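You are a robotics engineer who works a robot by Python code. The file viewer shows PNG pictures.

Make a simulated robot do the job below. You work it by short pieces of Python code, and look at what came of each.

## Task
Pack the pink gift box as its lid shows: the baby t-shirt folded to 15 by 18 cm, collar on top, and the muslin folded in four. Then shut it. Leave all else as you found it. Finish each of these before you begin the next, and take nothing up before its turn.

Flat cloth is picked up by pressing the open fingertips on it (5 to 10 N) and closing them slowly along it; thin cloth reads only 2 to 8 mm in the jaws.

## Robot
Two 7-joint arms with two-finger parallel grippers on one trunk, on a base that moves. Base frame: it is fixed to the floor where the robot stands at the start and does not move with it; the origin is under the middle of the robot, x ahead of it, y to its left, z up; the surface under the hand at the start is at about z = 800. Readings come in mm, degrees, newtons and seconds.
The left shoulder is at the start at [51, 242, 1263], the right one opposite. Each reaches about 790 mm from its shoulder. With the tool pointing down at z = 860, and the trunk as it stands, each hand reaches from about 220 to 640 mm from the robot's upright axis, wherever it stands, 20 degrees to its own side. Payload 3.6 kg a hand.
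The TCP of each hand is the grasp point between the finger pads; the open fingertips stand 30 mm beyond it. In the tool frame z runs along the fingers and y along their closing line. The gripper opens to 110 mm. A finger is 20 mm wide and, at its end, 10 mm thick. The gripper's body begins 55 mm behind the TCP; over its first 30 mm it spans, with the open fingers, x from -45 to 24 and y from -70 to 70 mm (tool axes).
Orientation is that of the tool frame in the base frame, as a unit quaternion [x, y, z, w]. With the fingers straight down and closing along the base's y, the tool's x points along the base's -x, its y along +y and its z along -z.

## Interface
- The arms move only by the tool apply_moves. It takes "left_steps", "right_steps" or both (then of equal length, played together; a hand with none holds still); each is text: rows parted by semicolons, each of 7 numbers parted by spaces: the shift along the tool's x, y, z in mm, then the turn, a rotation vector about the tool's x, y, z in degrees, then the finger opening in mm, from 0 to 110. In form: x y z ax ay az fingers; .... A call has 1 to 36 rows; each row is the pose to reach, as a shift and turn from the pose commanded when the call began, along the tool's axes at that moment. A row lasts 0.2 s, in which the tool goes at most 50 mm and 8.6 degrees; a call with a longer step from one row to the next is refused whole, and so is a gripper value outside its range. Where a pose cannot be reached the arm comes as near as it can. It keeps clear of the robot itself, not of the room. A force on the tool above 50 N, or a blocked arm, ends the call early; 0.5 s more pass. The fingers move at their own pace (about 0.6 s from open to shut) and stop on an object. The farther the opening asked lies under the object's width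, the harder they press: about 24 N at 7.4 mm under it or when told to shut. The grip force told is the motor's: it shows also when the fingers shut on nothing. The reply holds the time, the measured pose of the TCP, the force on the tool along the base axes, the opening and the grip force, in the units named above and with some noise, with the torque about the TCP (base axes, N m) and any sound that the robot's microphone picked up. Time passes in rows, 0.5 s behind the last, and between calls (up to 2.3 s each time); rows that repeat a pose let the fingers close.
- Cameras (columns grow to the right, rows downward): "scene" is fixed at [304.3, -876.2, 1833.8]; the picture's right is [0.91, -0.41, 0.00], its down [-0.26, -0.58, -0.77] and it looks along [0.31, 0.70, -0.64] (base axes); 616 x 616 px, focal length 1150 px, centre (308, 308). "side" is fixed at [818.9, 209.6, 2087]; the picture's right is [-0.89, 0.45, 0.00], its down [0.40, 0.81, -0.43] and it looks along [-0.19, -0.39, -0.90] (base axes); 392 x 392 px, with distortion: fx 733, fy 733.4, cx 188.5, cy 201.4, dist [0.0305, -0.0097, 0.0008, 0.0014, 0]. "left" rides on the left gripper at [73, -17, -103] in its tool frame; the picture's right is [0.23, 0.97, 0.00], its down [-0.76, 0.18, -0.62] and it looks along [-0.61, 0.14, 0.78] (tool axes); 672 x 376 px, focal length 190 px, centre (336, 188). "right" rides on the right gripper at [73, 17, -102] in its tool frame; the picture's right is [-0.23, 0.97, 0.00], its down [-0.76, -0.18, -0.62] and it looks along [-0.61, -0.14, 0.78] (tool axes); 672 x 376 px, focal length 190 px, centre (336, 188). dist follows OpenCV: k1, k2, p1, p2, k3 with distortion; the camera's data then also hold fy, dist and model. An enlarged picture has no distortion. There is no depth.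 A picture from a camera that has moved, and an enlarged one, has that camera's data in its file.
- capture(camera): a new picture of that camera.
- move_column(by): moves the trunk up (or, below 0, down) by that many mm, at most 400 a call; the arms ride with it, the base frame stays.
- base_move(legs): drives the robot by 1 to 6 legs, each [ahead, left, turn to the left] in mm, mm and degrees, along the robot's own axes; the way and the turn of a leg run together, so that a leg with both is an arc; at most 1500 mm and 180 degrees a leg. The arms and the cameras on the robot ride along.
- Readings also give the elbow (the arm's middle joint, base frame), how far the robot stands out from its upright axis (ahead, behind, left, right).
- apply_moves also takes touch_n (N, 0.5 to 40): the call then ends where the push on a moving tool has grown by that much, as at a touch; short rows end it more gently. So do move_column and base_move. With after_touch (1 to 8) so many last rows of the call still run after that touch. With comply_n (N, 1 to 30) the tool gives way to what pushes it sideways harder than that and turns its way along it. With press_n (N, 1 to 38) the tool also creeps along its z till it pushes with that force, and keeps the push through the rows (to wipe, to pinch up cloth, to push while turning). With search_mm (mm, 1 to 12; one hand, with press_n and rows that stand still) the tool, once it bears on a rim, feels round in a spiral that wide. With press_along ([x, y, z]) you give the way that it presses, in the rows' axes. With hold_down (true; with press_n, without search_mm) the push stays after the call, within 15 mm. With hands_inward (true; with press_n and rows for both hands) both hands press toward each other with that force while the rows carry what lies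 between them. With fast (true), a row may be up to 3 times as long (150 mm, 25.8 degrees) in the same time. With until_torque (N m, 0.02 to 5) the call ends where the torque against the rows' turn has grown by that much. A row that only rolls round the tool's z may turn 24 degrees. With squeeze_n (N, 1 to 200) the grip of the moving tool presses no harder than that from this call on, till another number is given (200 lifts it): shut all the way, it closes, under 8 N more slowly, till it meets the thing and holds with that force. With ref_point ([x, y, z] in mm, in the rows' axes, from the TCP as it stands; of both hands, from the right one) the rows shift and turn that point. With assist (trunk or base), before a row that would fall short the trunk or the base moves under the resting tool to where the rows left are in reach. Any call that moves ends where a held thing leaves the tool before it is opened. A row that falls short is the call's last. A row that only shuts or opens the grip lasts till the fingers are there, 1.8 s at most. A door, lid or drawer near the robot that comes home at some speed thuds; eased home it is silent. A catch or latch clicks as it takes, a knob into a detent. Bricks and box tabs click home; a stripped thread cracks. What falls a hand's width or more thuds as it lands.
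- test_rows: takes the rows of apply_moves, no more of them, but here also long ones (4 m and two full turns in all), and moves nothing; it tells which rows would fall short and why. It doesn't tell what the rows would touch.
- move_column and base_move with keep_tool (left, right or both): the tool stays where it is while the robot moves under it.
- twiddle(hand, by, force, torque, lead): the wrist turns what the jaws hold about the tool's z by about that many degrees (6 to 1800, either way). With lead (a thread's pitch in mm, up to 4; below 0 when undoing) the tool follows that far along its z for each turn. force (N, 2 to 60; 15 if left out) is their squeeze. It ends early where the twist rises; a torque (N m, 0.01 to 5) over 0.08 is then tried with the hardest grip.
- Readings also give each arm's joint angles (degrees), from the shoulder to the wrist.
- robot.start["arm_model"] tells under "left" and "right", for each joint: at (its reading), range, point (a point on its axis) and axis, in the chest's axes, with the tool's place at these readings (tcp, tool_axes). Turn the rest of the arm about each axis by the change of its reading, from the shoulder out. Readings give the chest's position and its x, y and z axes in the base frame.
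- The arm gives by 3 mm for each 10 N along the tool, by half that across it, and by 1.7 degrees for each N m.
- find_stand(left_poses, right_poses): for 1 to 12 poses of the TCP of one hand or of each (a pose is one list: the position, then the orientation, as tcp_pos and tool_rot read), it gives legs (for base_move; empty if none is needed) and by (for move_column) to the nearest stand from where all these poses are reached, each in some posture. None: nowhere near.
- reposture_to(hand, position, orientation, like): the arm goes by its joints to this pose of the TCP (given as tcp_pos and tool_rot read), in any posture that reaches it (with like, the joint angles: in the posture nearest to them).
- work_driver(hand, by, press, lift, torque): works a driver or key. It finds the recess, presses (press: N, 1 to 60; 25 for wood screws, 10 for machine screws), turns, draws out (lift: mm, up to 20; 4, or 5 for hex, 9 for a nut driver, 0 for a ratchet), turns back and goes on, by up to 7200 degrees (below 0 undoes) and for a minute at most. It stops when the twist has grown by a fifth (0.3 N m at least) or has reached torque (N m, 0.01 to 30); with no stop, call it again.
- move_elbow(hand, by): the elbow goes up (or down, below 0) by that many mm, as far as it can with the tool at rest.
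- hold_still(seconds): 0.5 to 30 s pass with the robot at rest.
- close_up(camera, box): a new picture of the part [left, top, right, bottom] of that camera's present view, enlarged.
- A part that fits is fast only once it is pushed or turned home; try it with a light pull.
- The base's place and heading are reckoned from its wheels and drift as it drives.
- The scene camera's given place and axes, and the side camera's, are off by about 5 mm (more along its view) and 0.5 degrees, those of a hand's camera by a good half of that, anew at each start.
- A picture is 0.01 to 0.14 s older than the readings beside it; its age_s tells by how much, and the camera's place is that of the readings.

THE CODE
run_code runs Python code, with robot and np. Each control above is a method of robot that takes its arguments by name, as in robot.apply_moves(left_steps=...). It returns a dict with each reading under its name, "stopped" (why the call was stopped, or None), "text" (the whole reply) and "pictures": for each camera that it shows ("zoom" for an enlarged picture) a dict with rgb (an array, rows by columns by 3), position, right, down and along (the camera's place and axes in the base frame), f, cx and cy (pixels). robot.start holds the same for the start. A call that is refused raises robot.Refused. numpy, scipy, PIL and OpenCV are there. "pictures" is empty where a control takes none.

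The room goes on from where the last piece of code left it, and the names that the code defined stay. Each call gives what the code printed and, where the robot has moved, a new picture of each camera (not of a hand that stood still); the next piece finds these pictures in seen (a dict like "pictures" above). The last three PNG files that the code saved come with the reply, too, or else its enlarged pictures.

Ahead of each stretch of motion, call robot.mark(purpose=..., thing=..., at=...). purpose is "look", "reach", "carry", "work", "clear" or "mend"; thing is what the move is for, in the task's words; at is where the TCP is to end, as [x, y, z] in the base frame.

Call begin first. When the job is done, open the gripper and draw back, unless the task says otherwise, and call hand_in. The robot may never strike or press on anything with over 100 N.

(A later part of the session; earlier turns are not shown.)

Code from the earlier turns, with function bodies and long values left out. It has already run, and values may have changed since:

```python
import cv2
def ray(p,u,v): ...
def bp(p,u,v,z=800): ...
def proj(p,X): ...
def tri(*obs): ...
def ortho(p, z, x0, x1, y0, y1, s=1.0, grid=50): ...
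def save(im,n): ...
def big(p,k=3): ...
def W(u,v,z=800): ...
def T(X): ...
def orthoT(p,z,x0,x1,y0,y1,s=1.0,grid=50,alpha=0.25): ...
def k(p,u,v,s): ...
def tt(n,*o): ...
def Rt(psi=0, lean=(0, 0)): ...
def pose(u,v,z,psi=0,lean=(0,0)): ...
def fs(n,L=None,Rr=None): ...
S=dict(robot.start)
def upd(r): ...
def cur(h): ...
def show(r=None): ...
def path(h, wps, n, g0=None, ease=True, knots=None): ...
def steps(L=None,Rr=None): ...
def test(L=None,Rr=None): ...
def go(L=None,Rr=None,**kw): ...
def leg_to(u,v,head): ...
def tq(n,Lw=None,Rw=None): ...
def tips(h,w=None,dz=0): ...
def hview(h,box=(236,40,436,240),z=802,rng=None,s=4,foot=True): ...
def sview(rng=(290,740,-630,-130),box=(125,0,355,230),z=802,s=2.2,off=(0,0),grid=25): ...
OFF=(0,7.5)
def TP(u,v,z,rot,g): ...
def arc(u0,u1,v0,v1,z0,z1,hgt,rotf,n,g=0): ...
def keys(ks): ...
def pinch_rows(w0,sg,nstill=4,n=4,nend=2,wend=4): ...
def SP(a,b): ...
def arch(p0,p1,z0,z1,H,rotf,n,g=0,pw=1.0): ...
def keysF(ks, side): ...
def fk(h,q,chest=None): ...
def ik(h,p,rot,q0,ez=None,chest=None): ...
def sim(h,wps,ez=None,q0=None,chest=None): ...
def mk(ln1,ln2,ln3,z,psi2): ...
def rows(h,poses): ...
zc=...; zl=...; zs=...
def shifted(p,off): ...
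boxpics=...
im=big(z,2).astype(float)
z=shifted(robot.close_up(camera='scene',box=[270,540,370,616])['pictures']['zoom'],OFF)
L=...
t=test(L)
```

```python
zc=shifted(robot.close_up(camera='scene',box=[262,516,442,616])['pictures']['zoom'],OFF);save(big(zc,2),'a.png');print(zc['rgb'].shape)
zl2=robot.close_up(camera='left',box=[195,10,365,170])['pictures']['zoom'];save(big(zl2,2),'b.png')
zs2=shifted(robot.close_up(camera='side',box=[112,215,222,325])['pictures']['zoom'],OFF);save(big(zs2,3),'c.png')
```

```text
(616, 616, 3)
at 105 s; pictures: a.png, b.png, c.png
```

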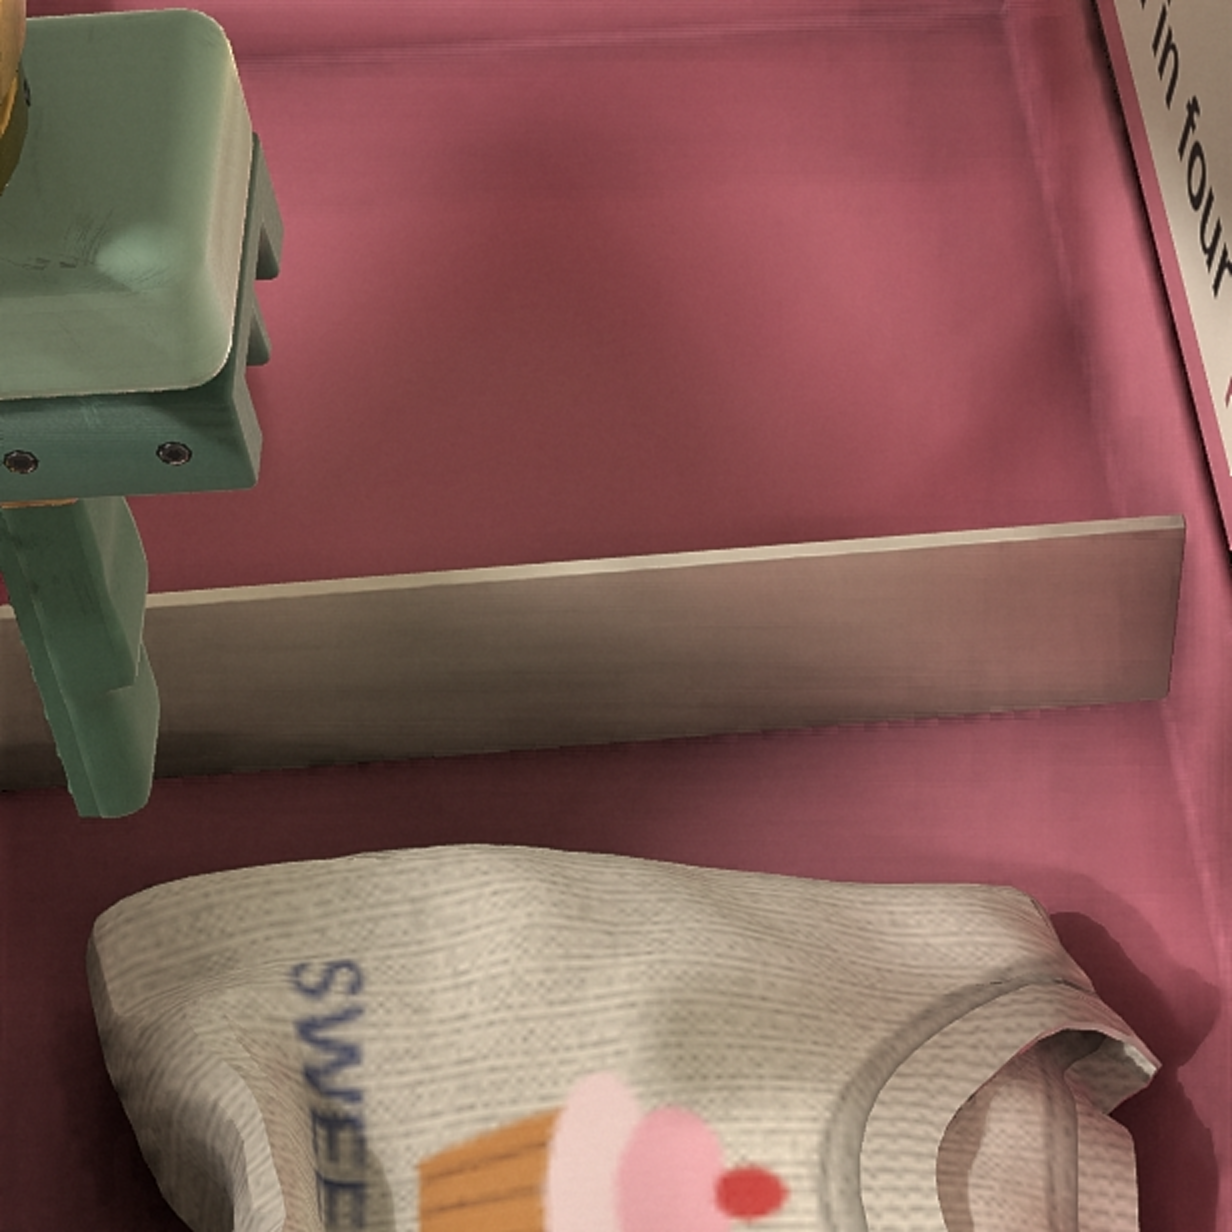

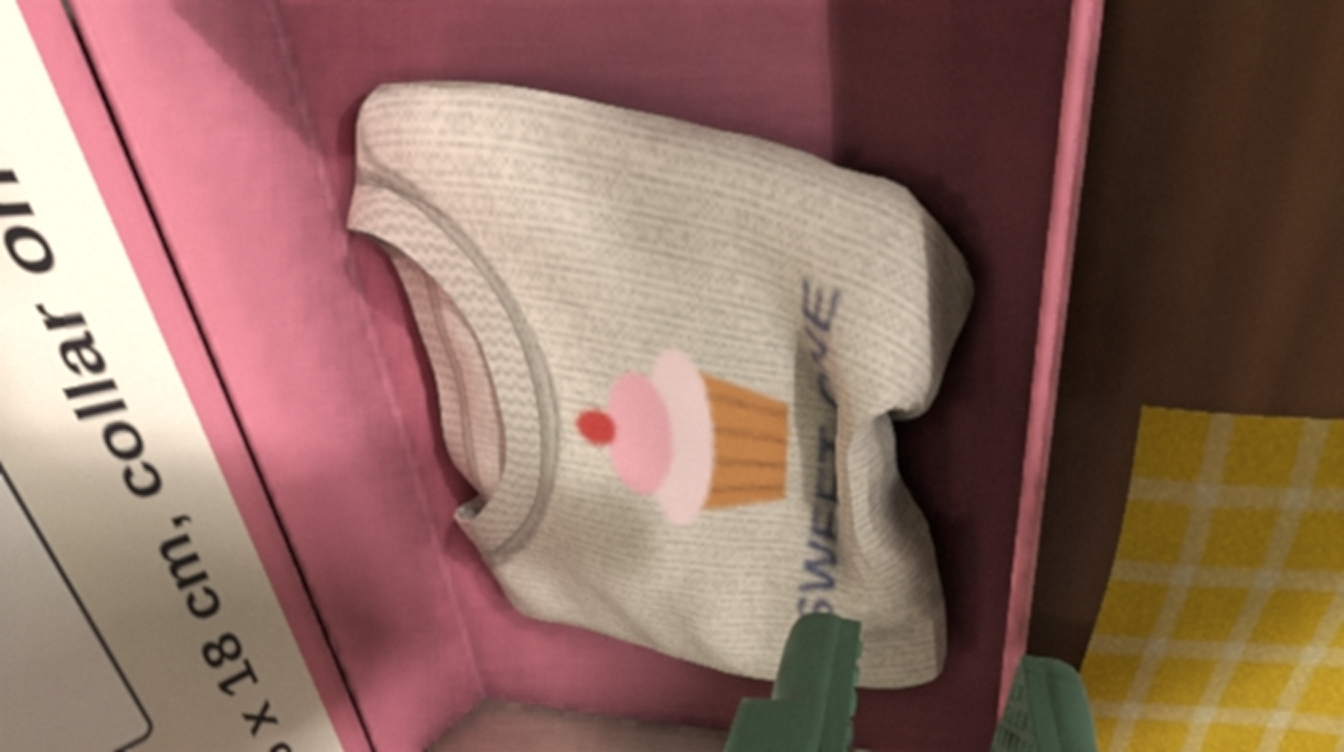

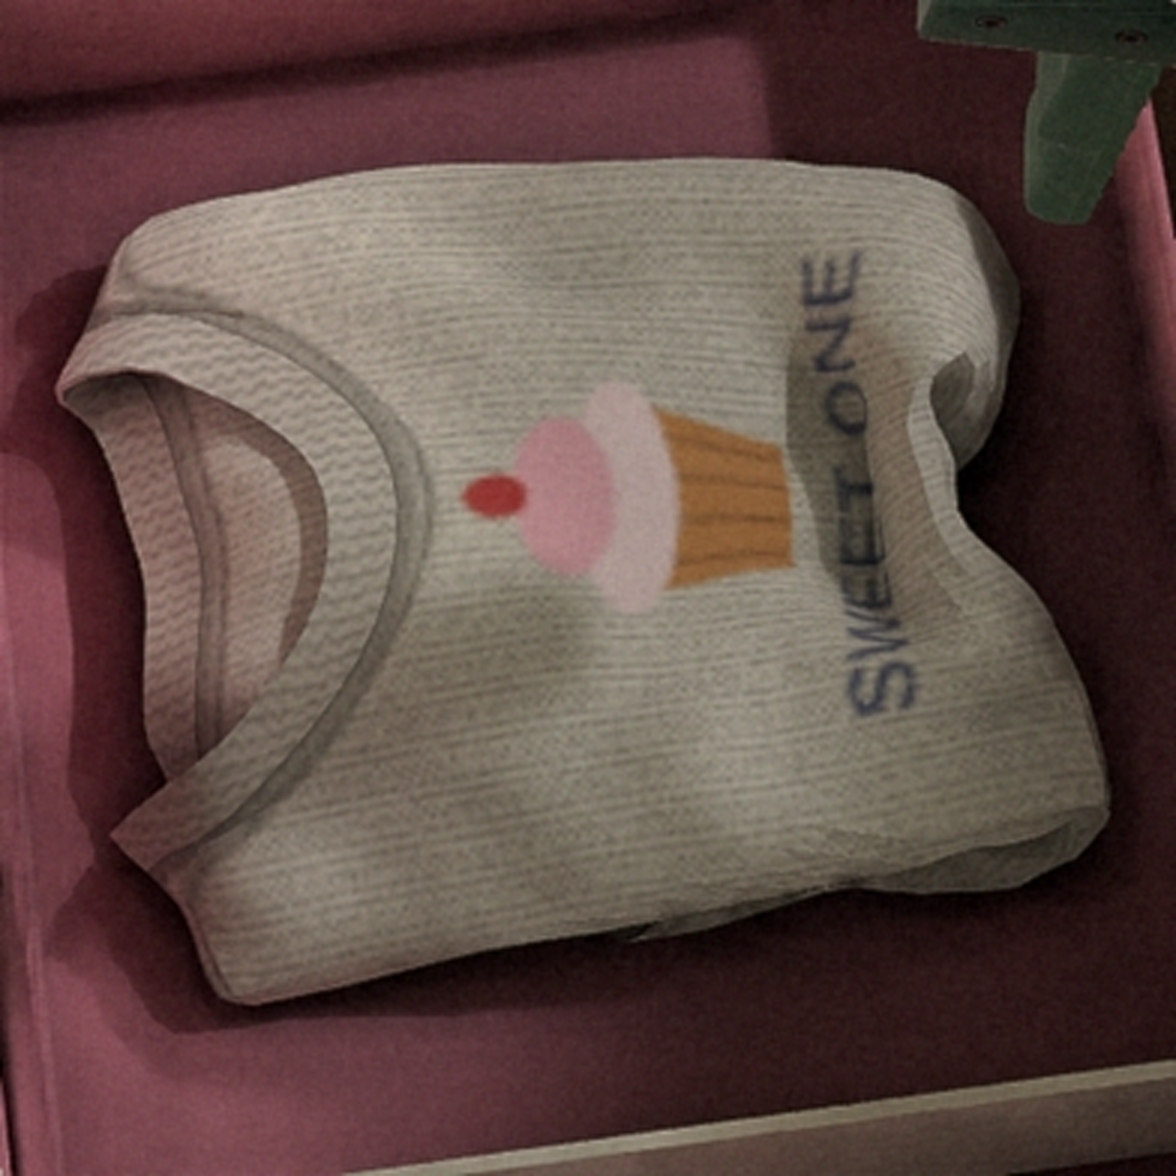

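```python
def t2(n,s,c=None,l=None):
    if c: tt(n+' s+c',k(zs2,*s,3),k(zc,*c,2))
    if l: tt(n+' s+l',k(zs2,*s,3),k(zl2,*l,2))
t2('cherry',(494,496),(751,1191),(595,427))
t2('cone BL',(793,567),(418,1165),(784,498))
t2('cone BR',(782,446),None,(787,403))
t2('S',(882,688),(325,977))
t2('E',(831,278),None,(822,298))
t2('tip L',(112,834),(1158,1070),(455,516))
t2('tip R',(57,391),None,(348,226))
t2('shoulder L',(228,998),(1015,888),(520,612))
t2('cream L',(636,612),(602,1073),(683,525))
t2('neck front',(327,520),(937,1165),(505,450))
t2('pinch ridge',(930,385),None,(890,412))
tt('div foot back',k(zc,1168,697,2),k(zs,140,744,2))
tt('div top back',k(zc,1184,516,2),k(zs,130,707,2))
```

```text
cherry s+c [699.4 -20.7 832.1] [2.0, 2.0]
cherry s+l [699.1 -16.6 845.7] [2.0, 2.0]
cone BL s+c [650.4  -4.4 822.6] [2.3, 2.3]
cone BL s+l [ 6.508e+02 -4.000e-01  8.354e+02] [2.3, 2.3]
cone BR s+l [649.7 -24.2 831.8] [2.6, 2.6]
S s+c [638.9  23.6 833.9] [2.1, 2.1]
E s+l [637.3 -50.5 840.1] [2.5, 2.5]
tip L s+c [771.6  18.9 799. ] [1.8, 1.8]
tip L s+l [770.   24.4 817. ] [1.4, 1.4]
tip R s+l [771.  -54.3 826.2] [1.9, 1.9]
shoulder L s+c [754.3  52.5 803.9] [1.4, 1.4]
shoulder L s+l [754.1  55.8 817.5] [2.0, 2.0]
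cream L s+c [678.9   3.3 831.6] [2.8, 2.8]
cream L s+l [678.    7.2 844.5] [1.9, 1.9]
neck front s+c [728.1 -19.9 833.5] [1.9, 1.9]
neck front s+l [725.3 -11.6 852.2] [1.0, 1.0]
pinch ridge s+l [621.7 -27.6 839.4] [0.6, 0.6]
div foot back [787.6  97.8 792.2] [2.1, 2.1]
div top back [787.   97.2 839. ] [2.0, 2.0]
at 105 s; pictures: none, as the robot has not moved
```

```python
L=path('left',[TP(690,-15,895,Rt(88,(-3,0)),42),TP(697,-16,845,Rt(90,(0,0)),44)],7)
t=test(L)
robot.mark(purpose='mend',thing='baby t-shirt',at=[float(x) for x in W(697,-16,843)])
r=go(L)
L=keys([(0,697,-16,845,90,0,0,44),(8,697,-16,809,90,0,0,44)])
r=go(L,touch_n=5);boxpics()
```

```text
TEST: every row is in reach
left T [696.3 -15.7 874.3] tip [696.2 -15.6 844.3] z [-0.  0. -1.] psi 89.8 F [0.1, -0.2, 0.0] w 42.3 g 0.0 q [104, 35, -118, 58, 131, -83, 132] el [ 428.8   45.7 1155.1]
right T [ 401.8 -570.5  944.5] tip [ 401.6 -570.4  914.5] z [-0.01  0.   -1.  ] psi 90.1 F [-0.1, -0.1, 0.1] w 30.3 g 0.0 q [100, 60, -94, 144, 120, -105, 27] el [ 343.  -854.5 1150.1]
t 106.7 base [-39.9, -362.6, -18.4] out [680.0, 300.0, 470.0, 560.0] chest [ 141.  -356.8 1154.8]
STOPPED: stopped in row 8 (left hand): the force on the tool changed by as much as was asked; the commanded pose now lies on the row's line, as far along as the tool got
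left T [697.7 -16.9 847.3] tip [697.7 -16.8 817.3] z [ 0.  0. -1.] psi 89.8 F [0.8, 0.3, 2.9] w 42.0 g 0.1 q [100, 34, -117, 55, 129, -80, 131] el [ 431.8   39.2 1138. ]
right T [ 401.7 -570.5  944.4] tip [ 401.5 -570.4  914.4] z [-0.01  0.   -1.  ] psi 90.1 F [-0.2, -0.2, 0.0] w 30.3 g 0.0 q [100, 60, -94, 144, 120, -105, 27] el [ 343.  -854.5 1150.1]
t 108.9 base [-39.8, -362.6, -18.4] out [680.0, 300.0, 460.0, 560.0] chest [ 140.9 -356.8 1154.7]
at 109 s; pictures: scene, left, side, a.png, b.png, c.png
```

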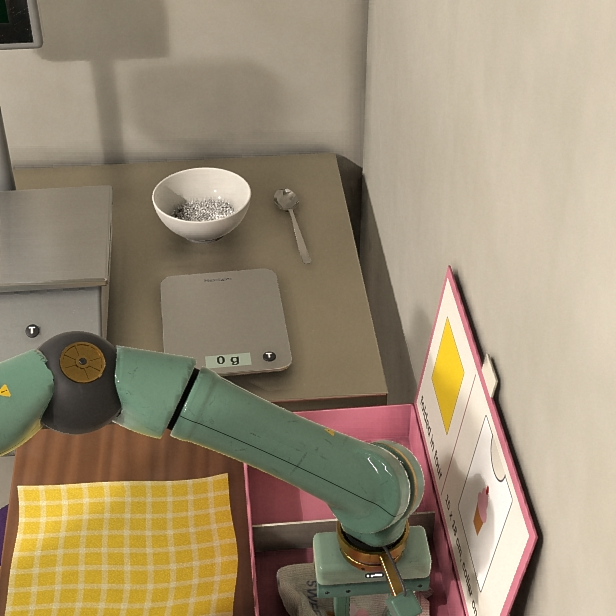

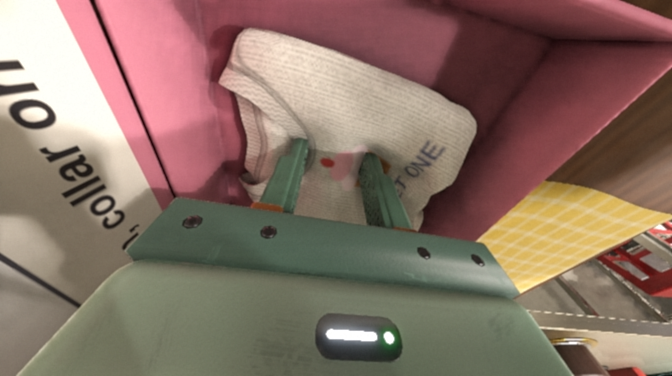

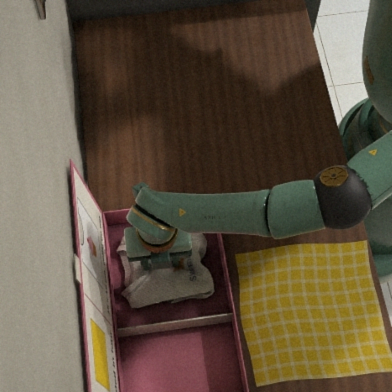

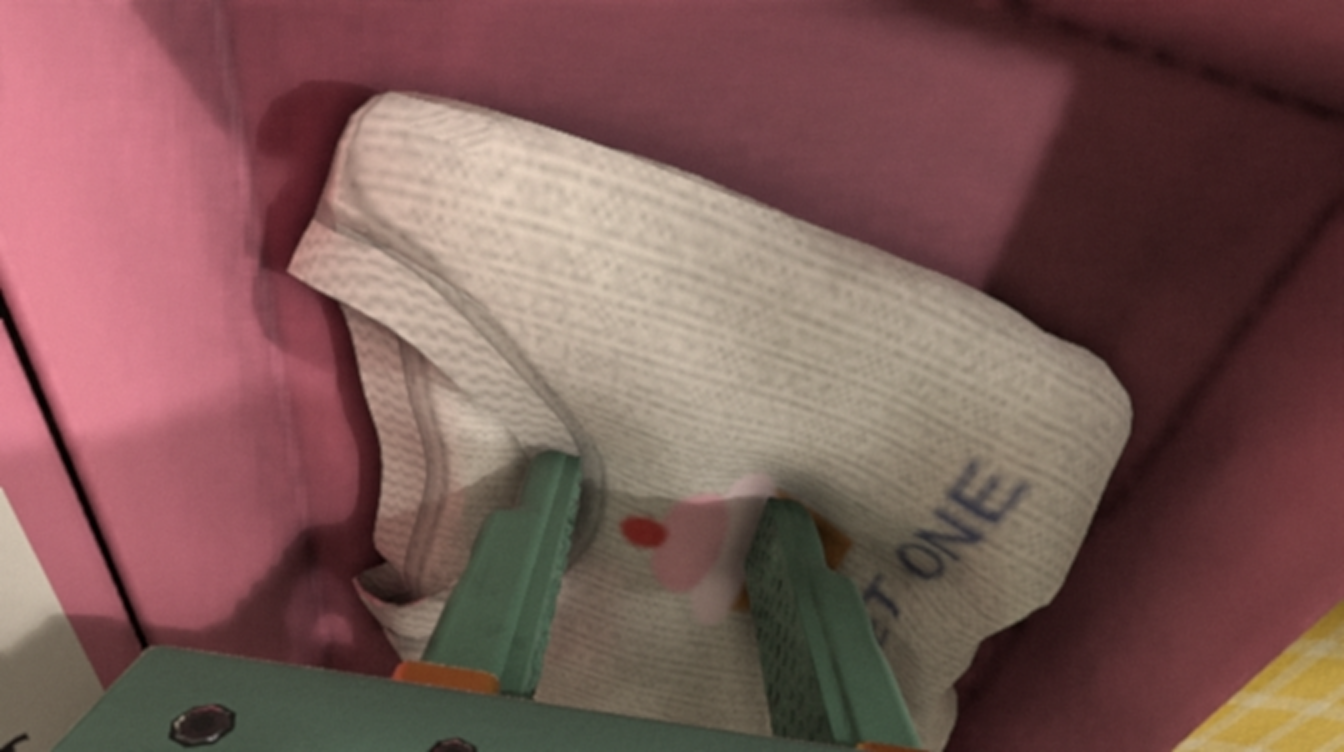

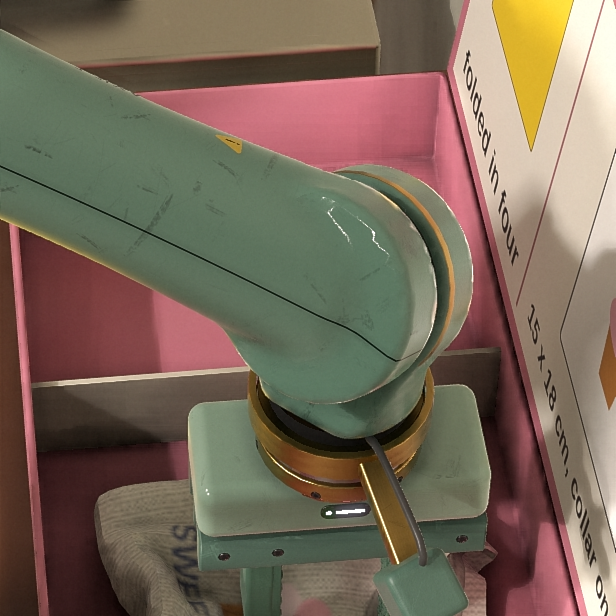

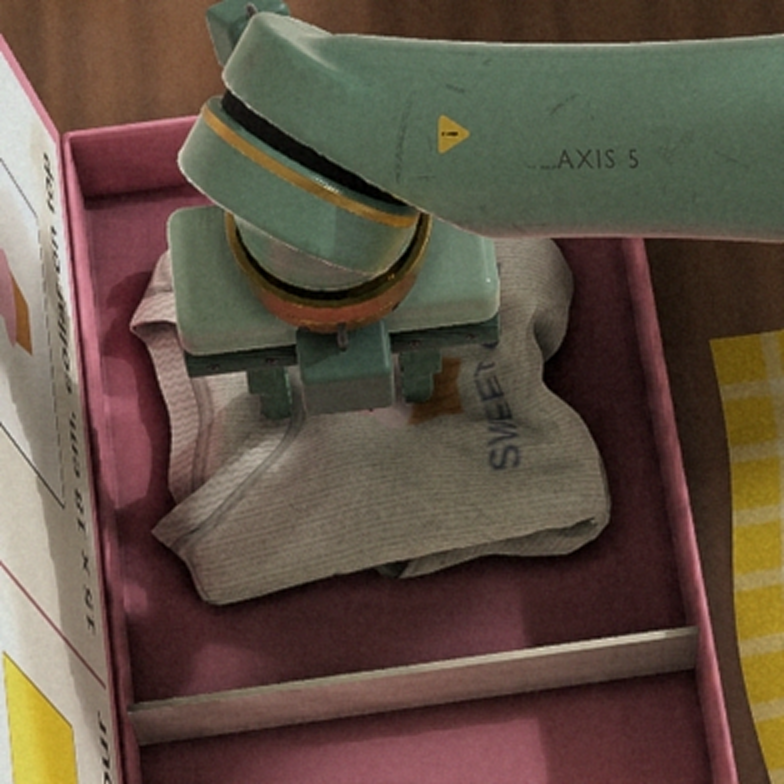

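```python
L=keys([(0,697.7,-16.8,817.3,90,0,0,42),(1,698,-16.8,820,90,0,0,42),(3,712,-14,820,90,0,0,42),(3,708,-14,865,88,-3,0,42)])+[]
p_,q_,g_=L[-1]
L+=keys([(0,708,-14,865,88,-3,0,42),(11,620,20,935,5,-8,0,40)])
t=test(L)
if 'every row' in t['text']:
    robot.mark(purpose='mend',thing='baby t-shirt',at=[float(x) for x in L[-1][0]])
    r=go(L);boxpics()
    save(orthoT(zs,825,570,810,-140,110,3.5,10,0.12),'b.png')
```

```text
TEST: every row is in reach
left T [615.4  20.2 963.7] tip [619.5  20.2 934. ] z [ 0.14  0.   -0.99] psi 5.0 F [0.6, 0.0, -0.3] w 41.7 g 0.1 q [112, 62, -106, 95, 118, -92, 65] el [ 329.2  147.2 1179. ]
right T [ 401.8 -570.4  944.5] tip [ 401.6 -570.3  914.5] z [-0.01  0.   -1.  ] psi 90.1 F [-0.2, 0.1, 0.2] w 30.3 g 0.0 q [100, 60, -94, 144, 120, -105, 27] el [ 343.  -854.5 1150.1]
t 113.2 base [-39.9, -362.6, -18.4] out [580.0, 300.0, 570.0, 560.0] chest [ 141.1 -356.7 1154.5]
at 113 s; pictures: scene, left, side, a.png, c.png, b.png
```

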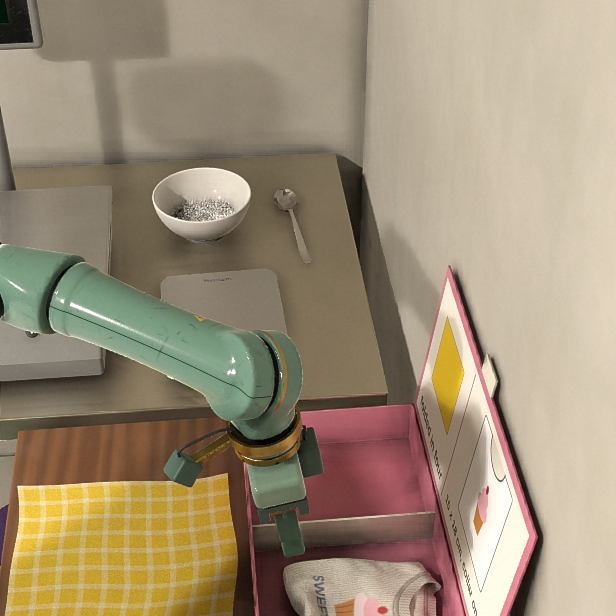

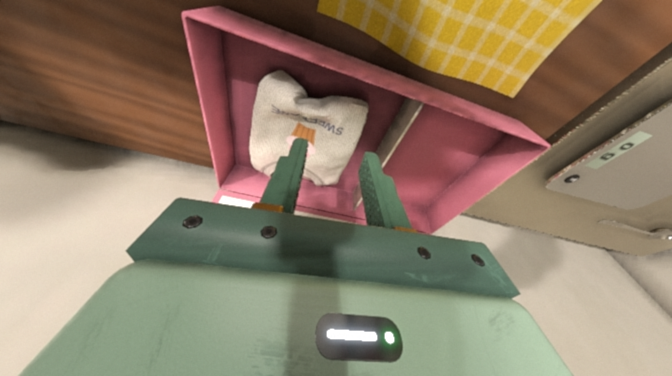

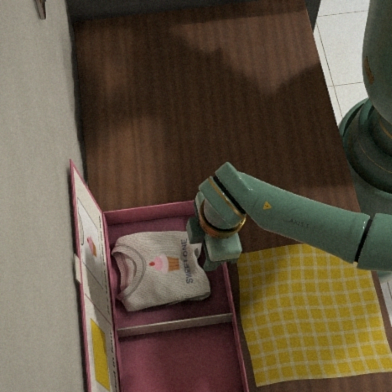

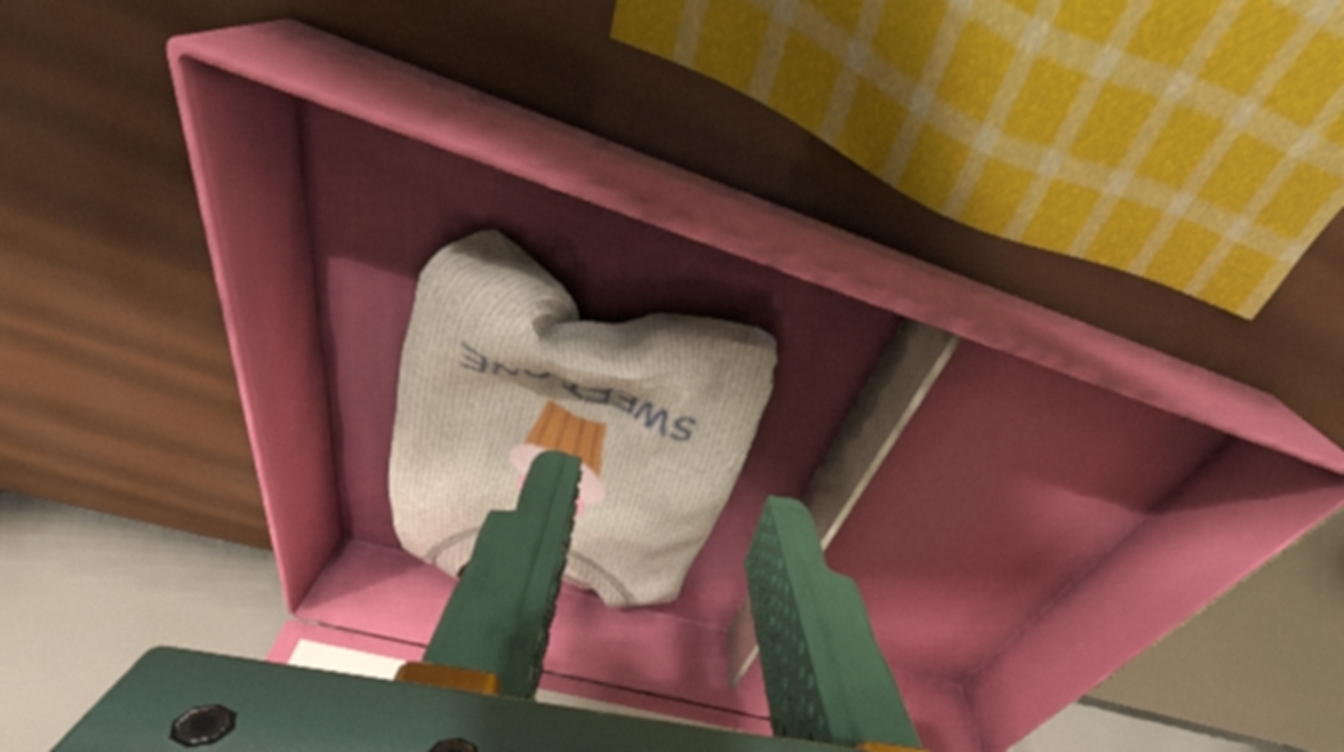

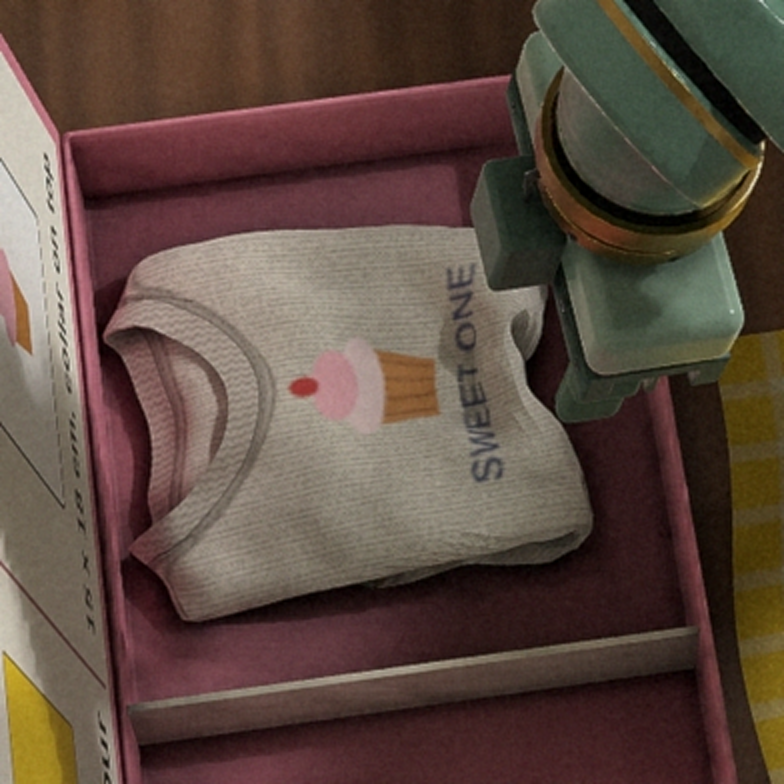

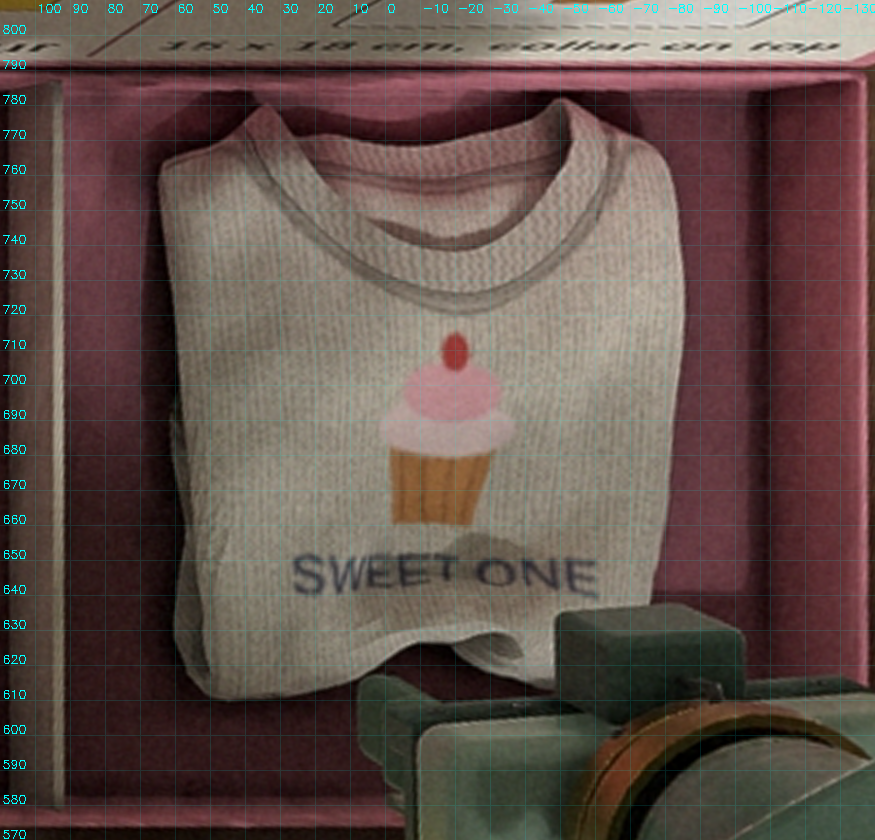

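```python
zc=shifted(robot.close_up(camera='scene',box=[262,516,442,616])['pictures']['zoom'],OFF)
zs2=shifted(robot.close_up(camera='side',box=[112,215,222,325])['pictures']['zoom'],OFF)
def red(p):
    im=p['rgb'].astype(float);m=(im[...,0]>2.1*im[...,1])&(im[...,0]>2.1*im[...,2])&(im[...,0]>100)
    n,lab,st,ce=cv2.connectedComponentsWithStats(m.astype('u1'));return [(ce[i].round(1),st[i,4]) for i in range(1,n) if st[i,4]>60]
print(red(zc),red(zs2))
save(big(zc,2),'a.png');save(big(zs2,3),'c.png')
```

```text
[(array([412. , 596.1]), np.int32(542))] [(array([142.5, 174. ]), np.int32(161))]
at 113 s; pictures: a.png, c.png
```

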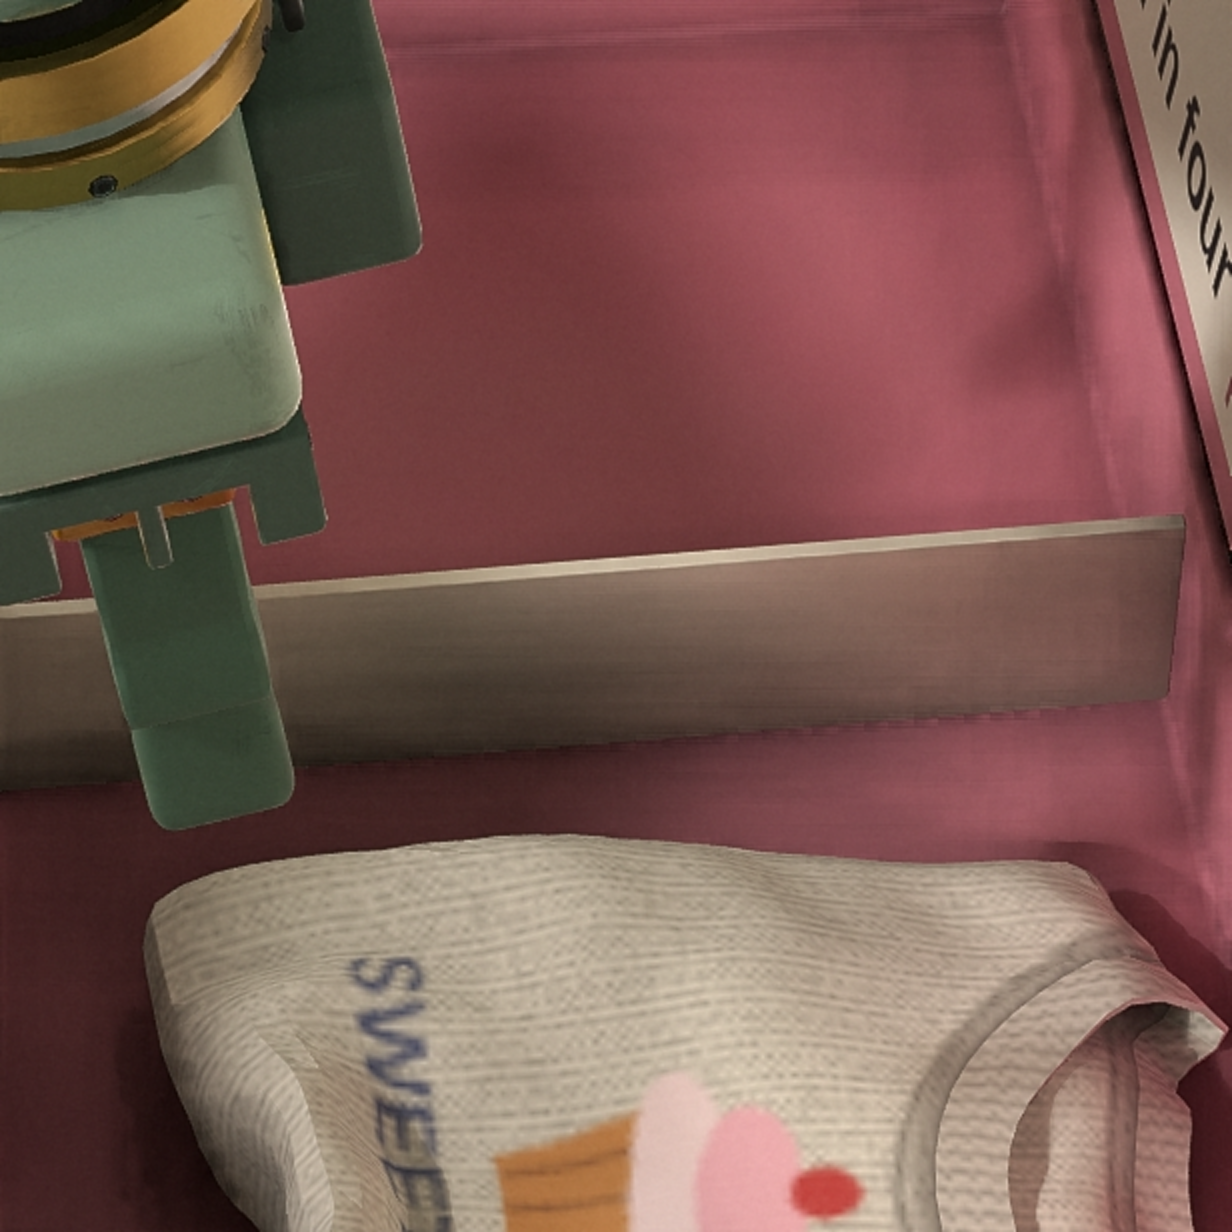

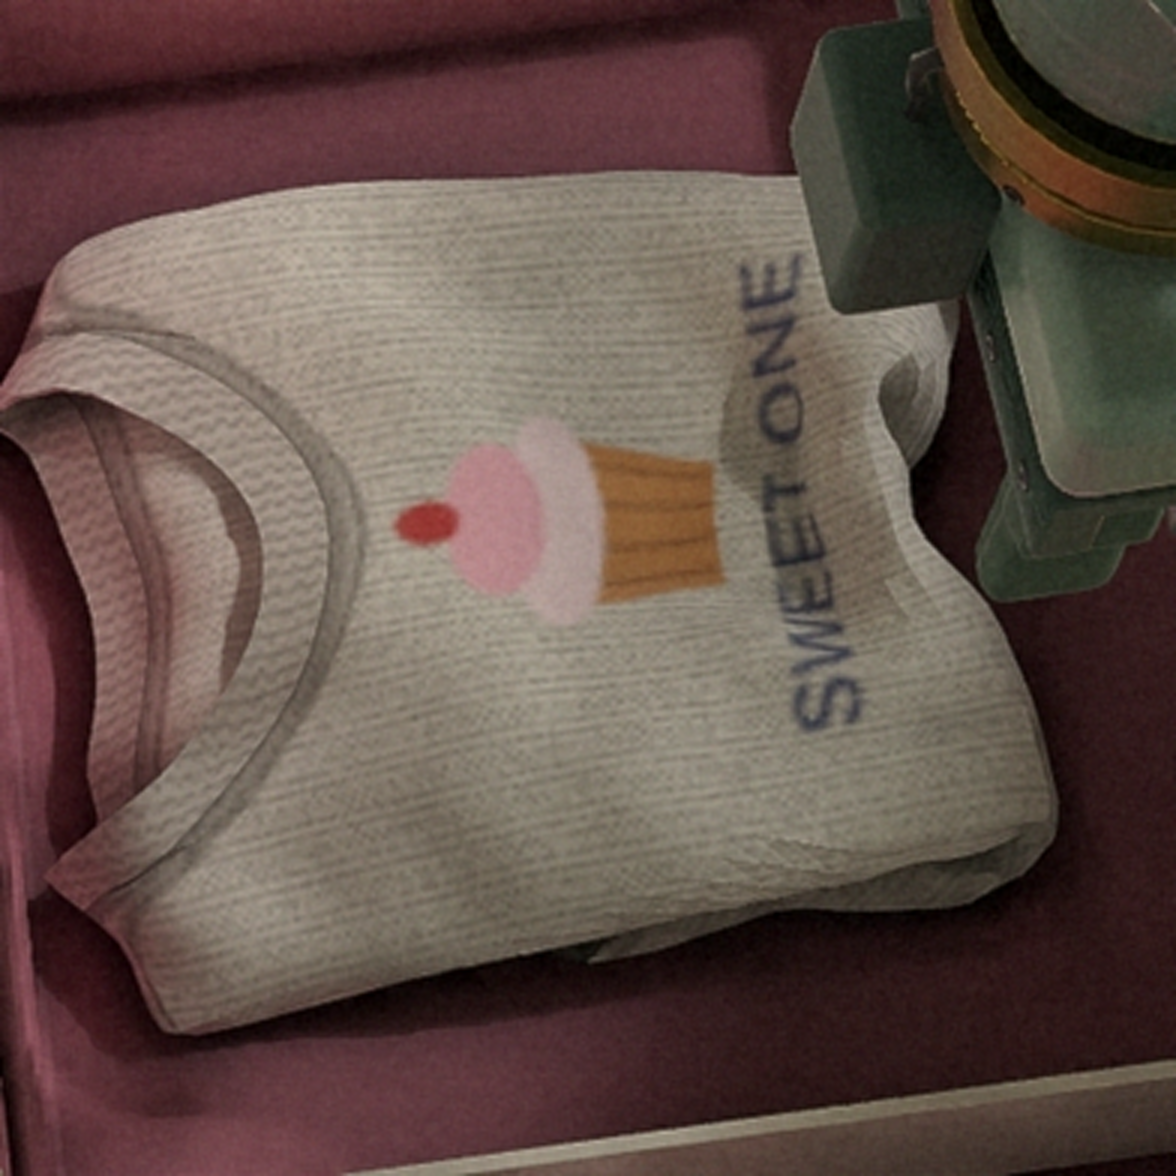

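```python
tt('cherry',(zc,412,596.1),(zs2,142.5,174));t2('S',(826,705),(386,974));t2('cone',(724,582),(496,1157))
lg=leg_to(52,12,0);print(lg)
robot.mark(purpose='mend',thing='baby t-shirt',at=[float(x) for x in cur('left')[0]])
r=upd(robot.base_move(legs=[lg],keep_tool='left'));show(r);print(T(S['robot x, y, heading']))
```

```text
cherry [711.1 -19.1 827.8] [2.0, 2.0]
S s+c [648.5  24.5 832. ] [2.1, 2.1]
cone s+c [662.5  -3.6 821.9] [2.3, 2.3]
[-24.9, 368.5, -0.1]
left T [612.1  12.8 963.4] tip [616.3  12.9 933.7] z [ 0.14  0.   -0.99] psi 4.8 F [0.4, 0.0, -0.3] w 41.7 g 0.0 q [111, 7, -106, 75, 123, -90, 98] el [ 440.1  258.  1201.9]
right T [ 371.6 -208.8  944.3] tip [ 371.4 -208.7  914.3] z [-0.01  0.   -1.  ] psi 89.9 F [0.1, -0.1, 0.3] w 30.3 g 0.0 q [100, 60, -94, 144, 120, -105, 27] el [ 311.2 -491.6 1150. ]
t 121.2 base [45.7, -9.5, -18.6] out [600.0, 290.0, 320.0, 560.0] chest [ 111.4    5.9 1155.1]
[ 46.4   5.5 -18.6]
at 121 s; pictures: scene, right, left, side
```

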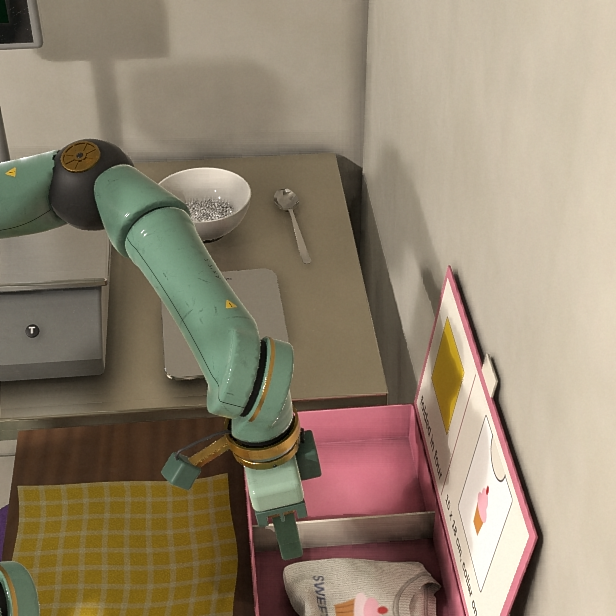

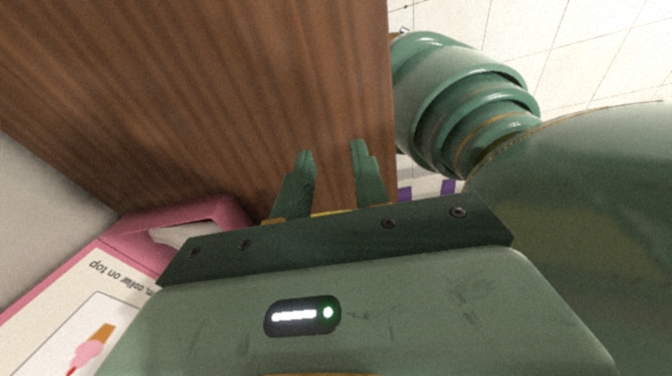

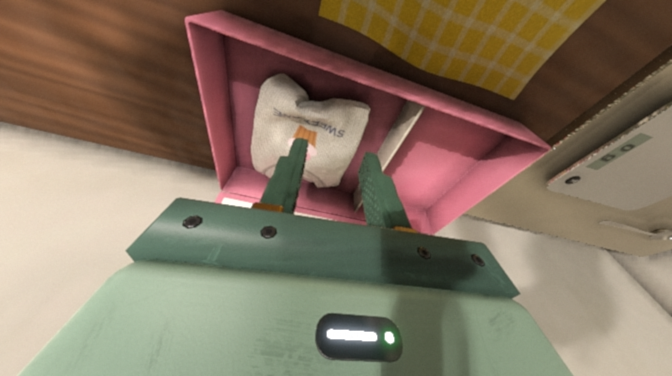

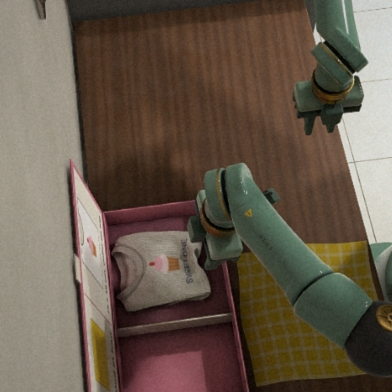

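```python
OFF=(0,0)
zl=robot.close_up(camera='left',box=[160,0,560,230])['pictures']['zoom']
save(orthoT(zl,820,560,810,-150,110,3.5,10,0.12),'a.png')
save(orthoT(zl,854,540,810,-150,270,2.5,10,0.12),'b.png')
def both(seq,vl,vr):
    return ([TP(u,vl+dv,z,Rt(-90,(ln,0)),g) for u,z,ln,dv,g in seq],[TP(u,vr-dv,z-2,Rt(90,(ln,0)),g) for u,z,ln,dv,g in seq])
seq=[(625,900,0,0,40),(625,810,2,0,40),(640,880,-10,3,0),(700,980,-25,8,0),(770,1000,-35,8,0),(770,975,-35,8,0),(720,945,-35,8,0),(660,880,-25,8,0),(635,815,0,8,0)]
tq('two',*both(seq,34,-62))
```

```text
two -> every row is in reach
at 121 s; pictures: scene, side, a.png, b.png
```

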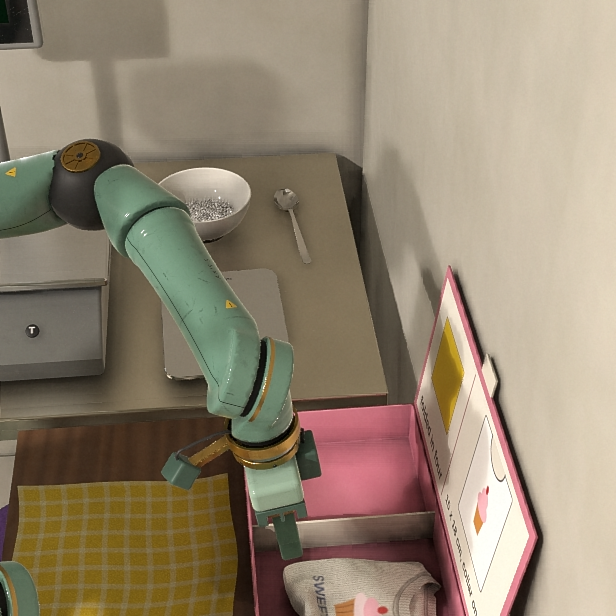

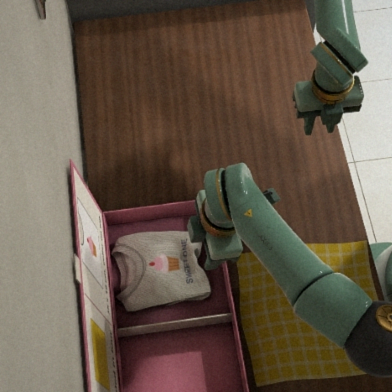

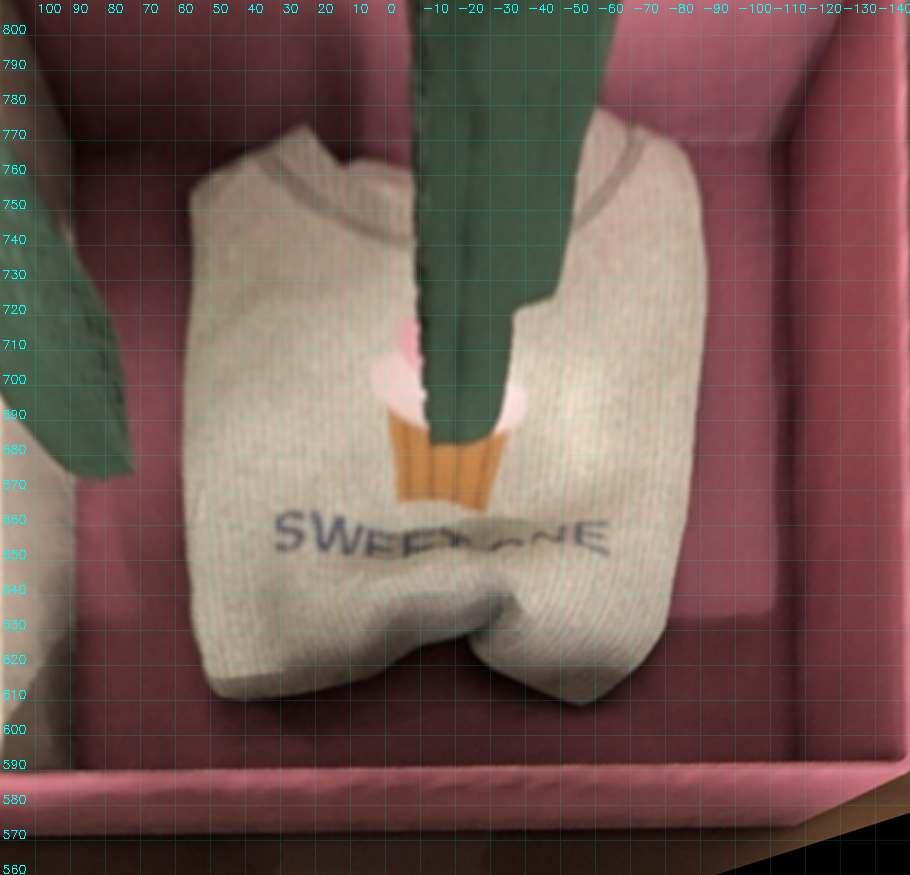

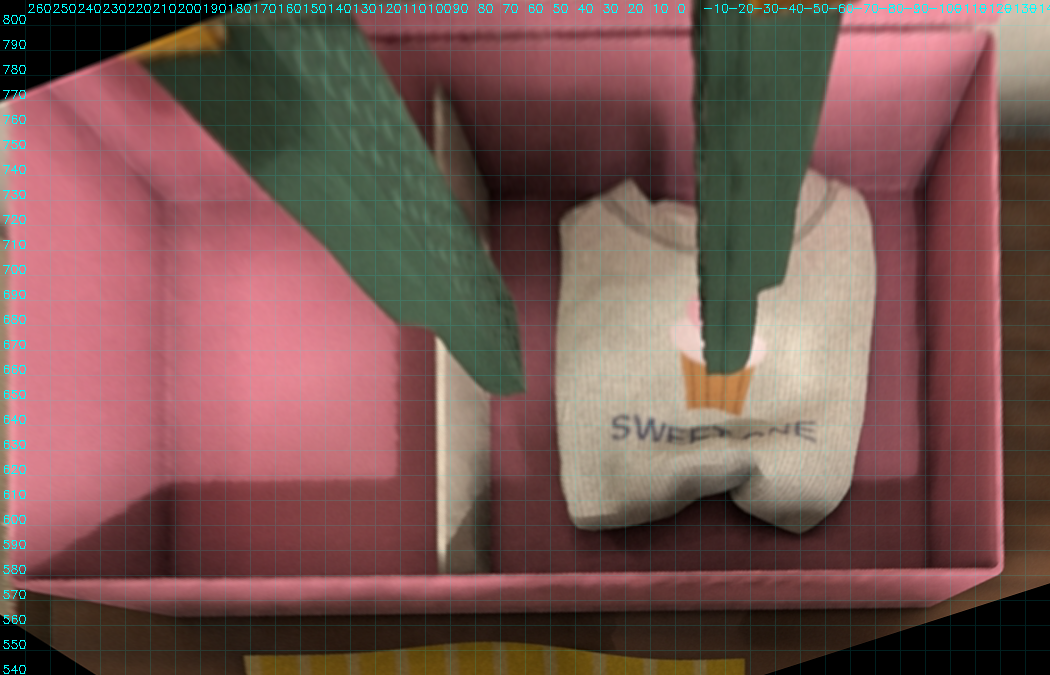

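```python
L=path('left',[TP(622,55,915,Rt(-45,(-4,0)),40),TP(627,37,872,Rt(-90,(0,0)),40)],15)
Rr=path('right',[TP(520,-140,925,Rt(90,(0,0)),36),TP(627,-61,872,Rt(90,(0,0)),40)],15)
t=test(L,Rr)
if 'every row' in t['text']:
    robot.mark(purpose='mend',thing='baby t-shirt',at=[float(x) for x in L[-1][0]])
    r=go(L,Rr)
    save(hview('left',box=(186,20,486,240),z=822,rng=(560,700,-40,110)),'a.png');save(hview('right',box=(186,20,486,240),z=820,rng=(560,700,-140,10)),'b.png')
    save(np.hstack([hview('left',box=(186,20,486,240),z=854,rng=(560,700,-40,110))[:,672:],hview('right',box=(186,20,486,240),z=852,rng=(560,700,-140,10))[:,672:]]),'c.png')
```

```text
TEST: every row is in reach
left T [627.2  36.7 902.2] tip [627.   36.6 872.2] z [-0. -0. -1.] psi -90.2 F [0.3, -0.3, 0.0] w 41.7 g 0.1 q [94, 7, -90, 63, 118, -104, -2] el [ 441.7  258.5 1115.9]
right T [627.  -60.7 902.1] tip [626.9 -60.7 872.1] z [-0. -0. -1.] psi 89.9 F [-0.3, -0.1, 0.3] w 39.3 g 0.0 q [93, 13, -89, 68, 117, -105, -2] el [ 438.2 -279.4 1113.2]
t 124.6 base [45.6, -9.5, -18.6] out [640.0, 290.0, 320.0, 350.0] chest [ 111.5    6.1 1155.1]
at 125 s; pictures: scene, right, left, side, a.png, b.png, c.png
```

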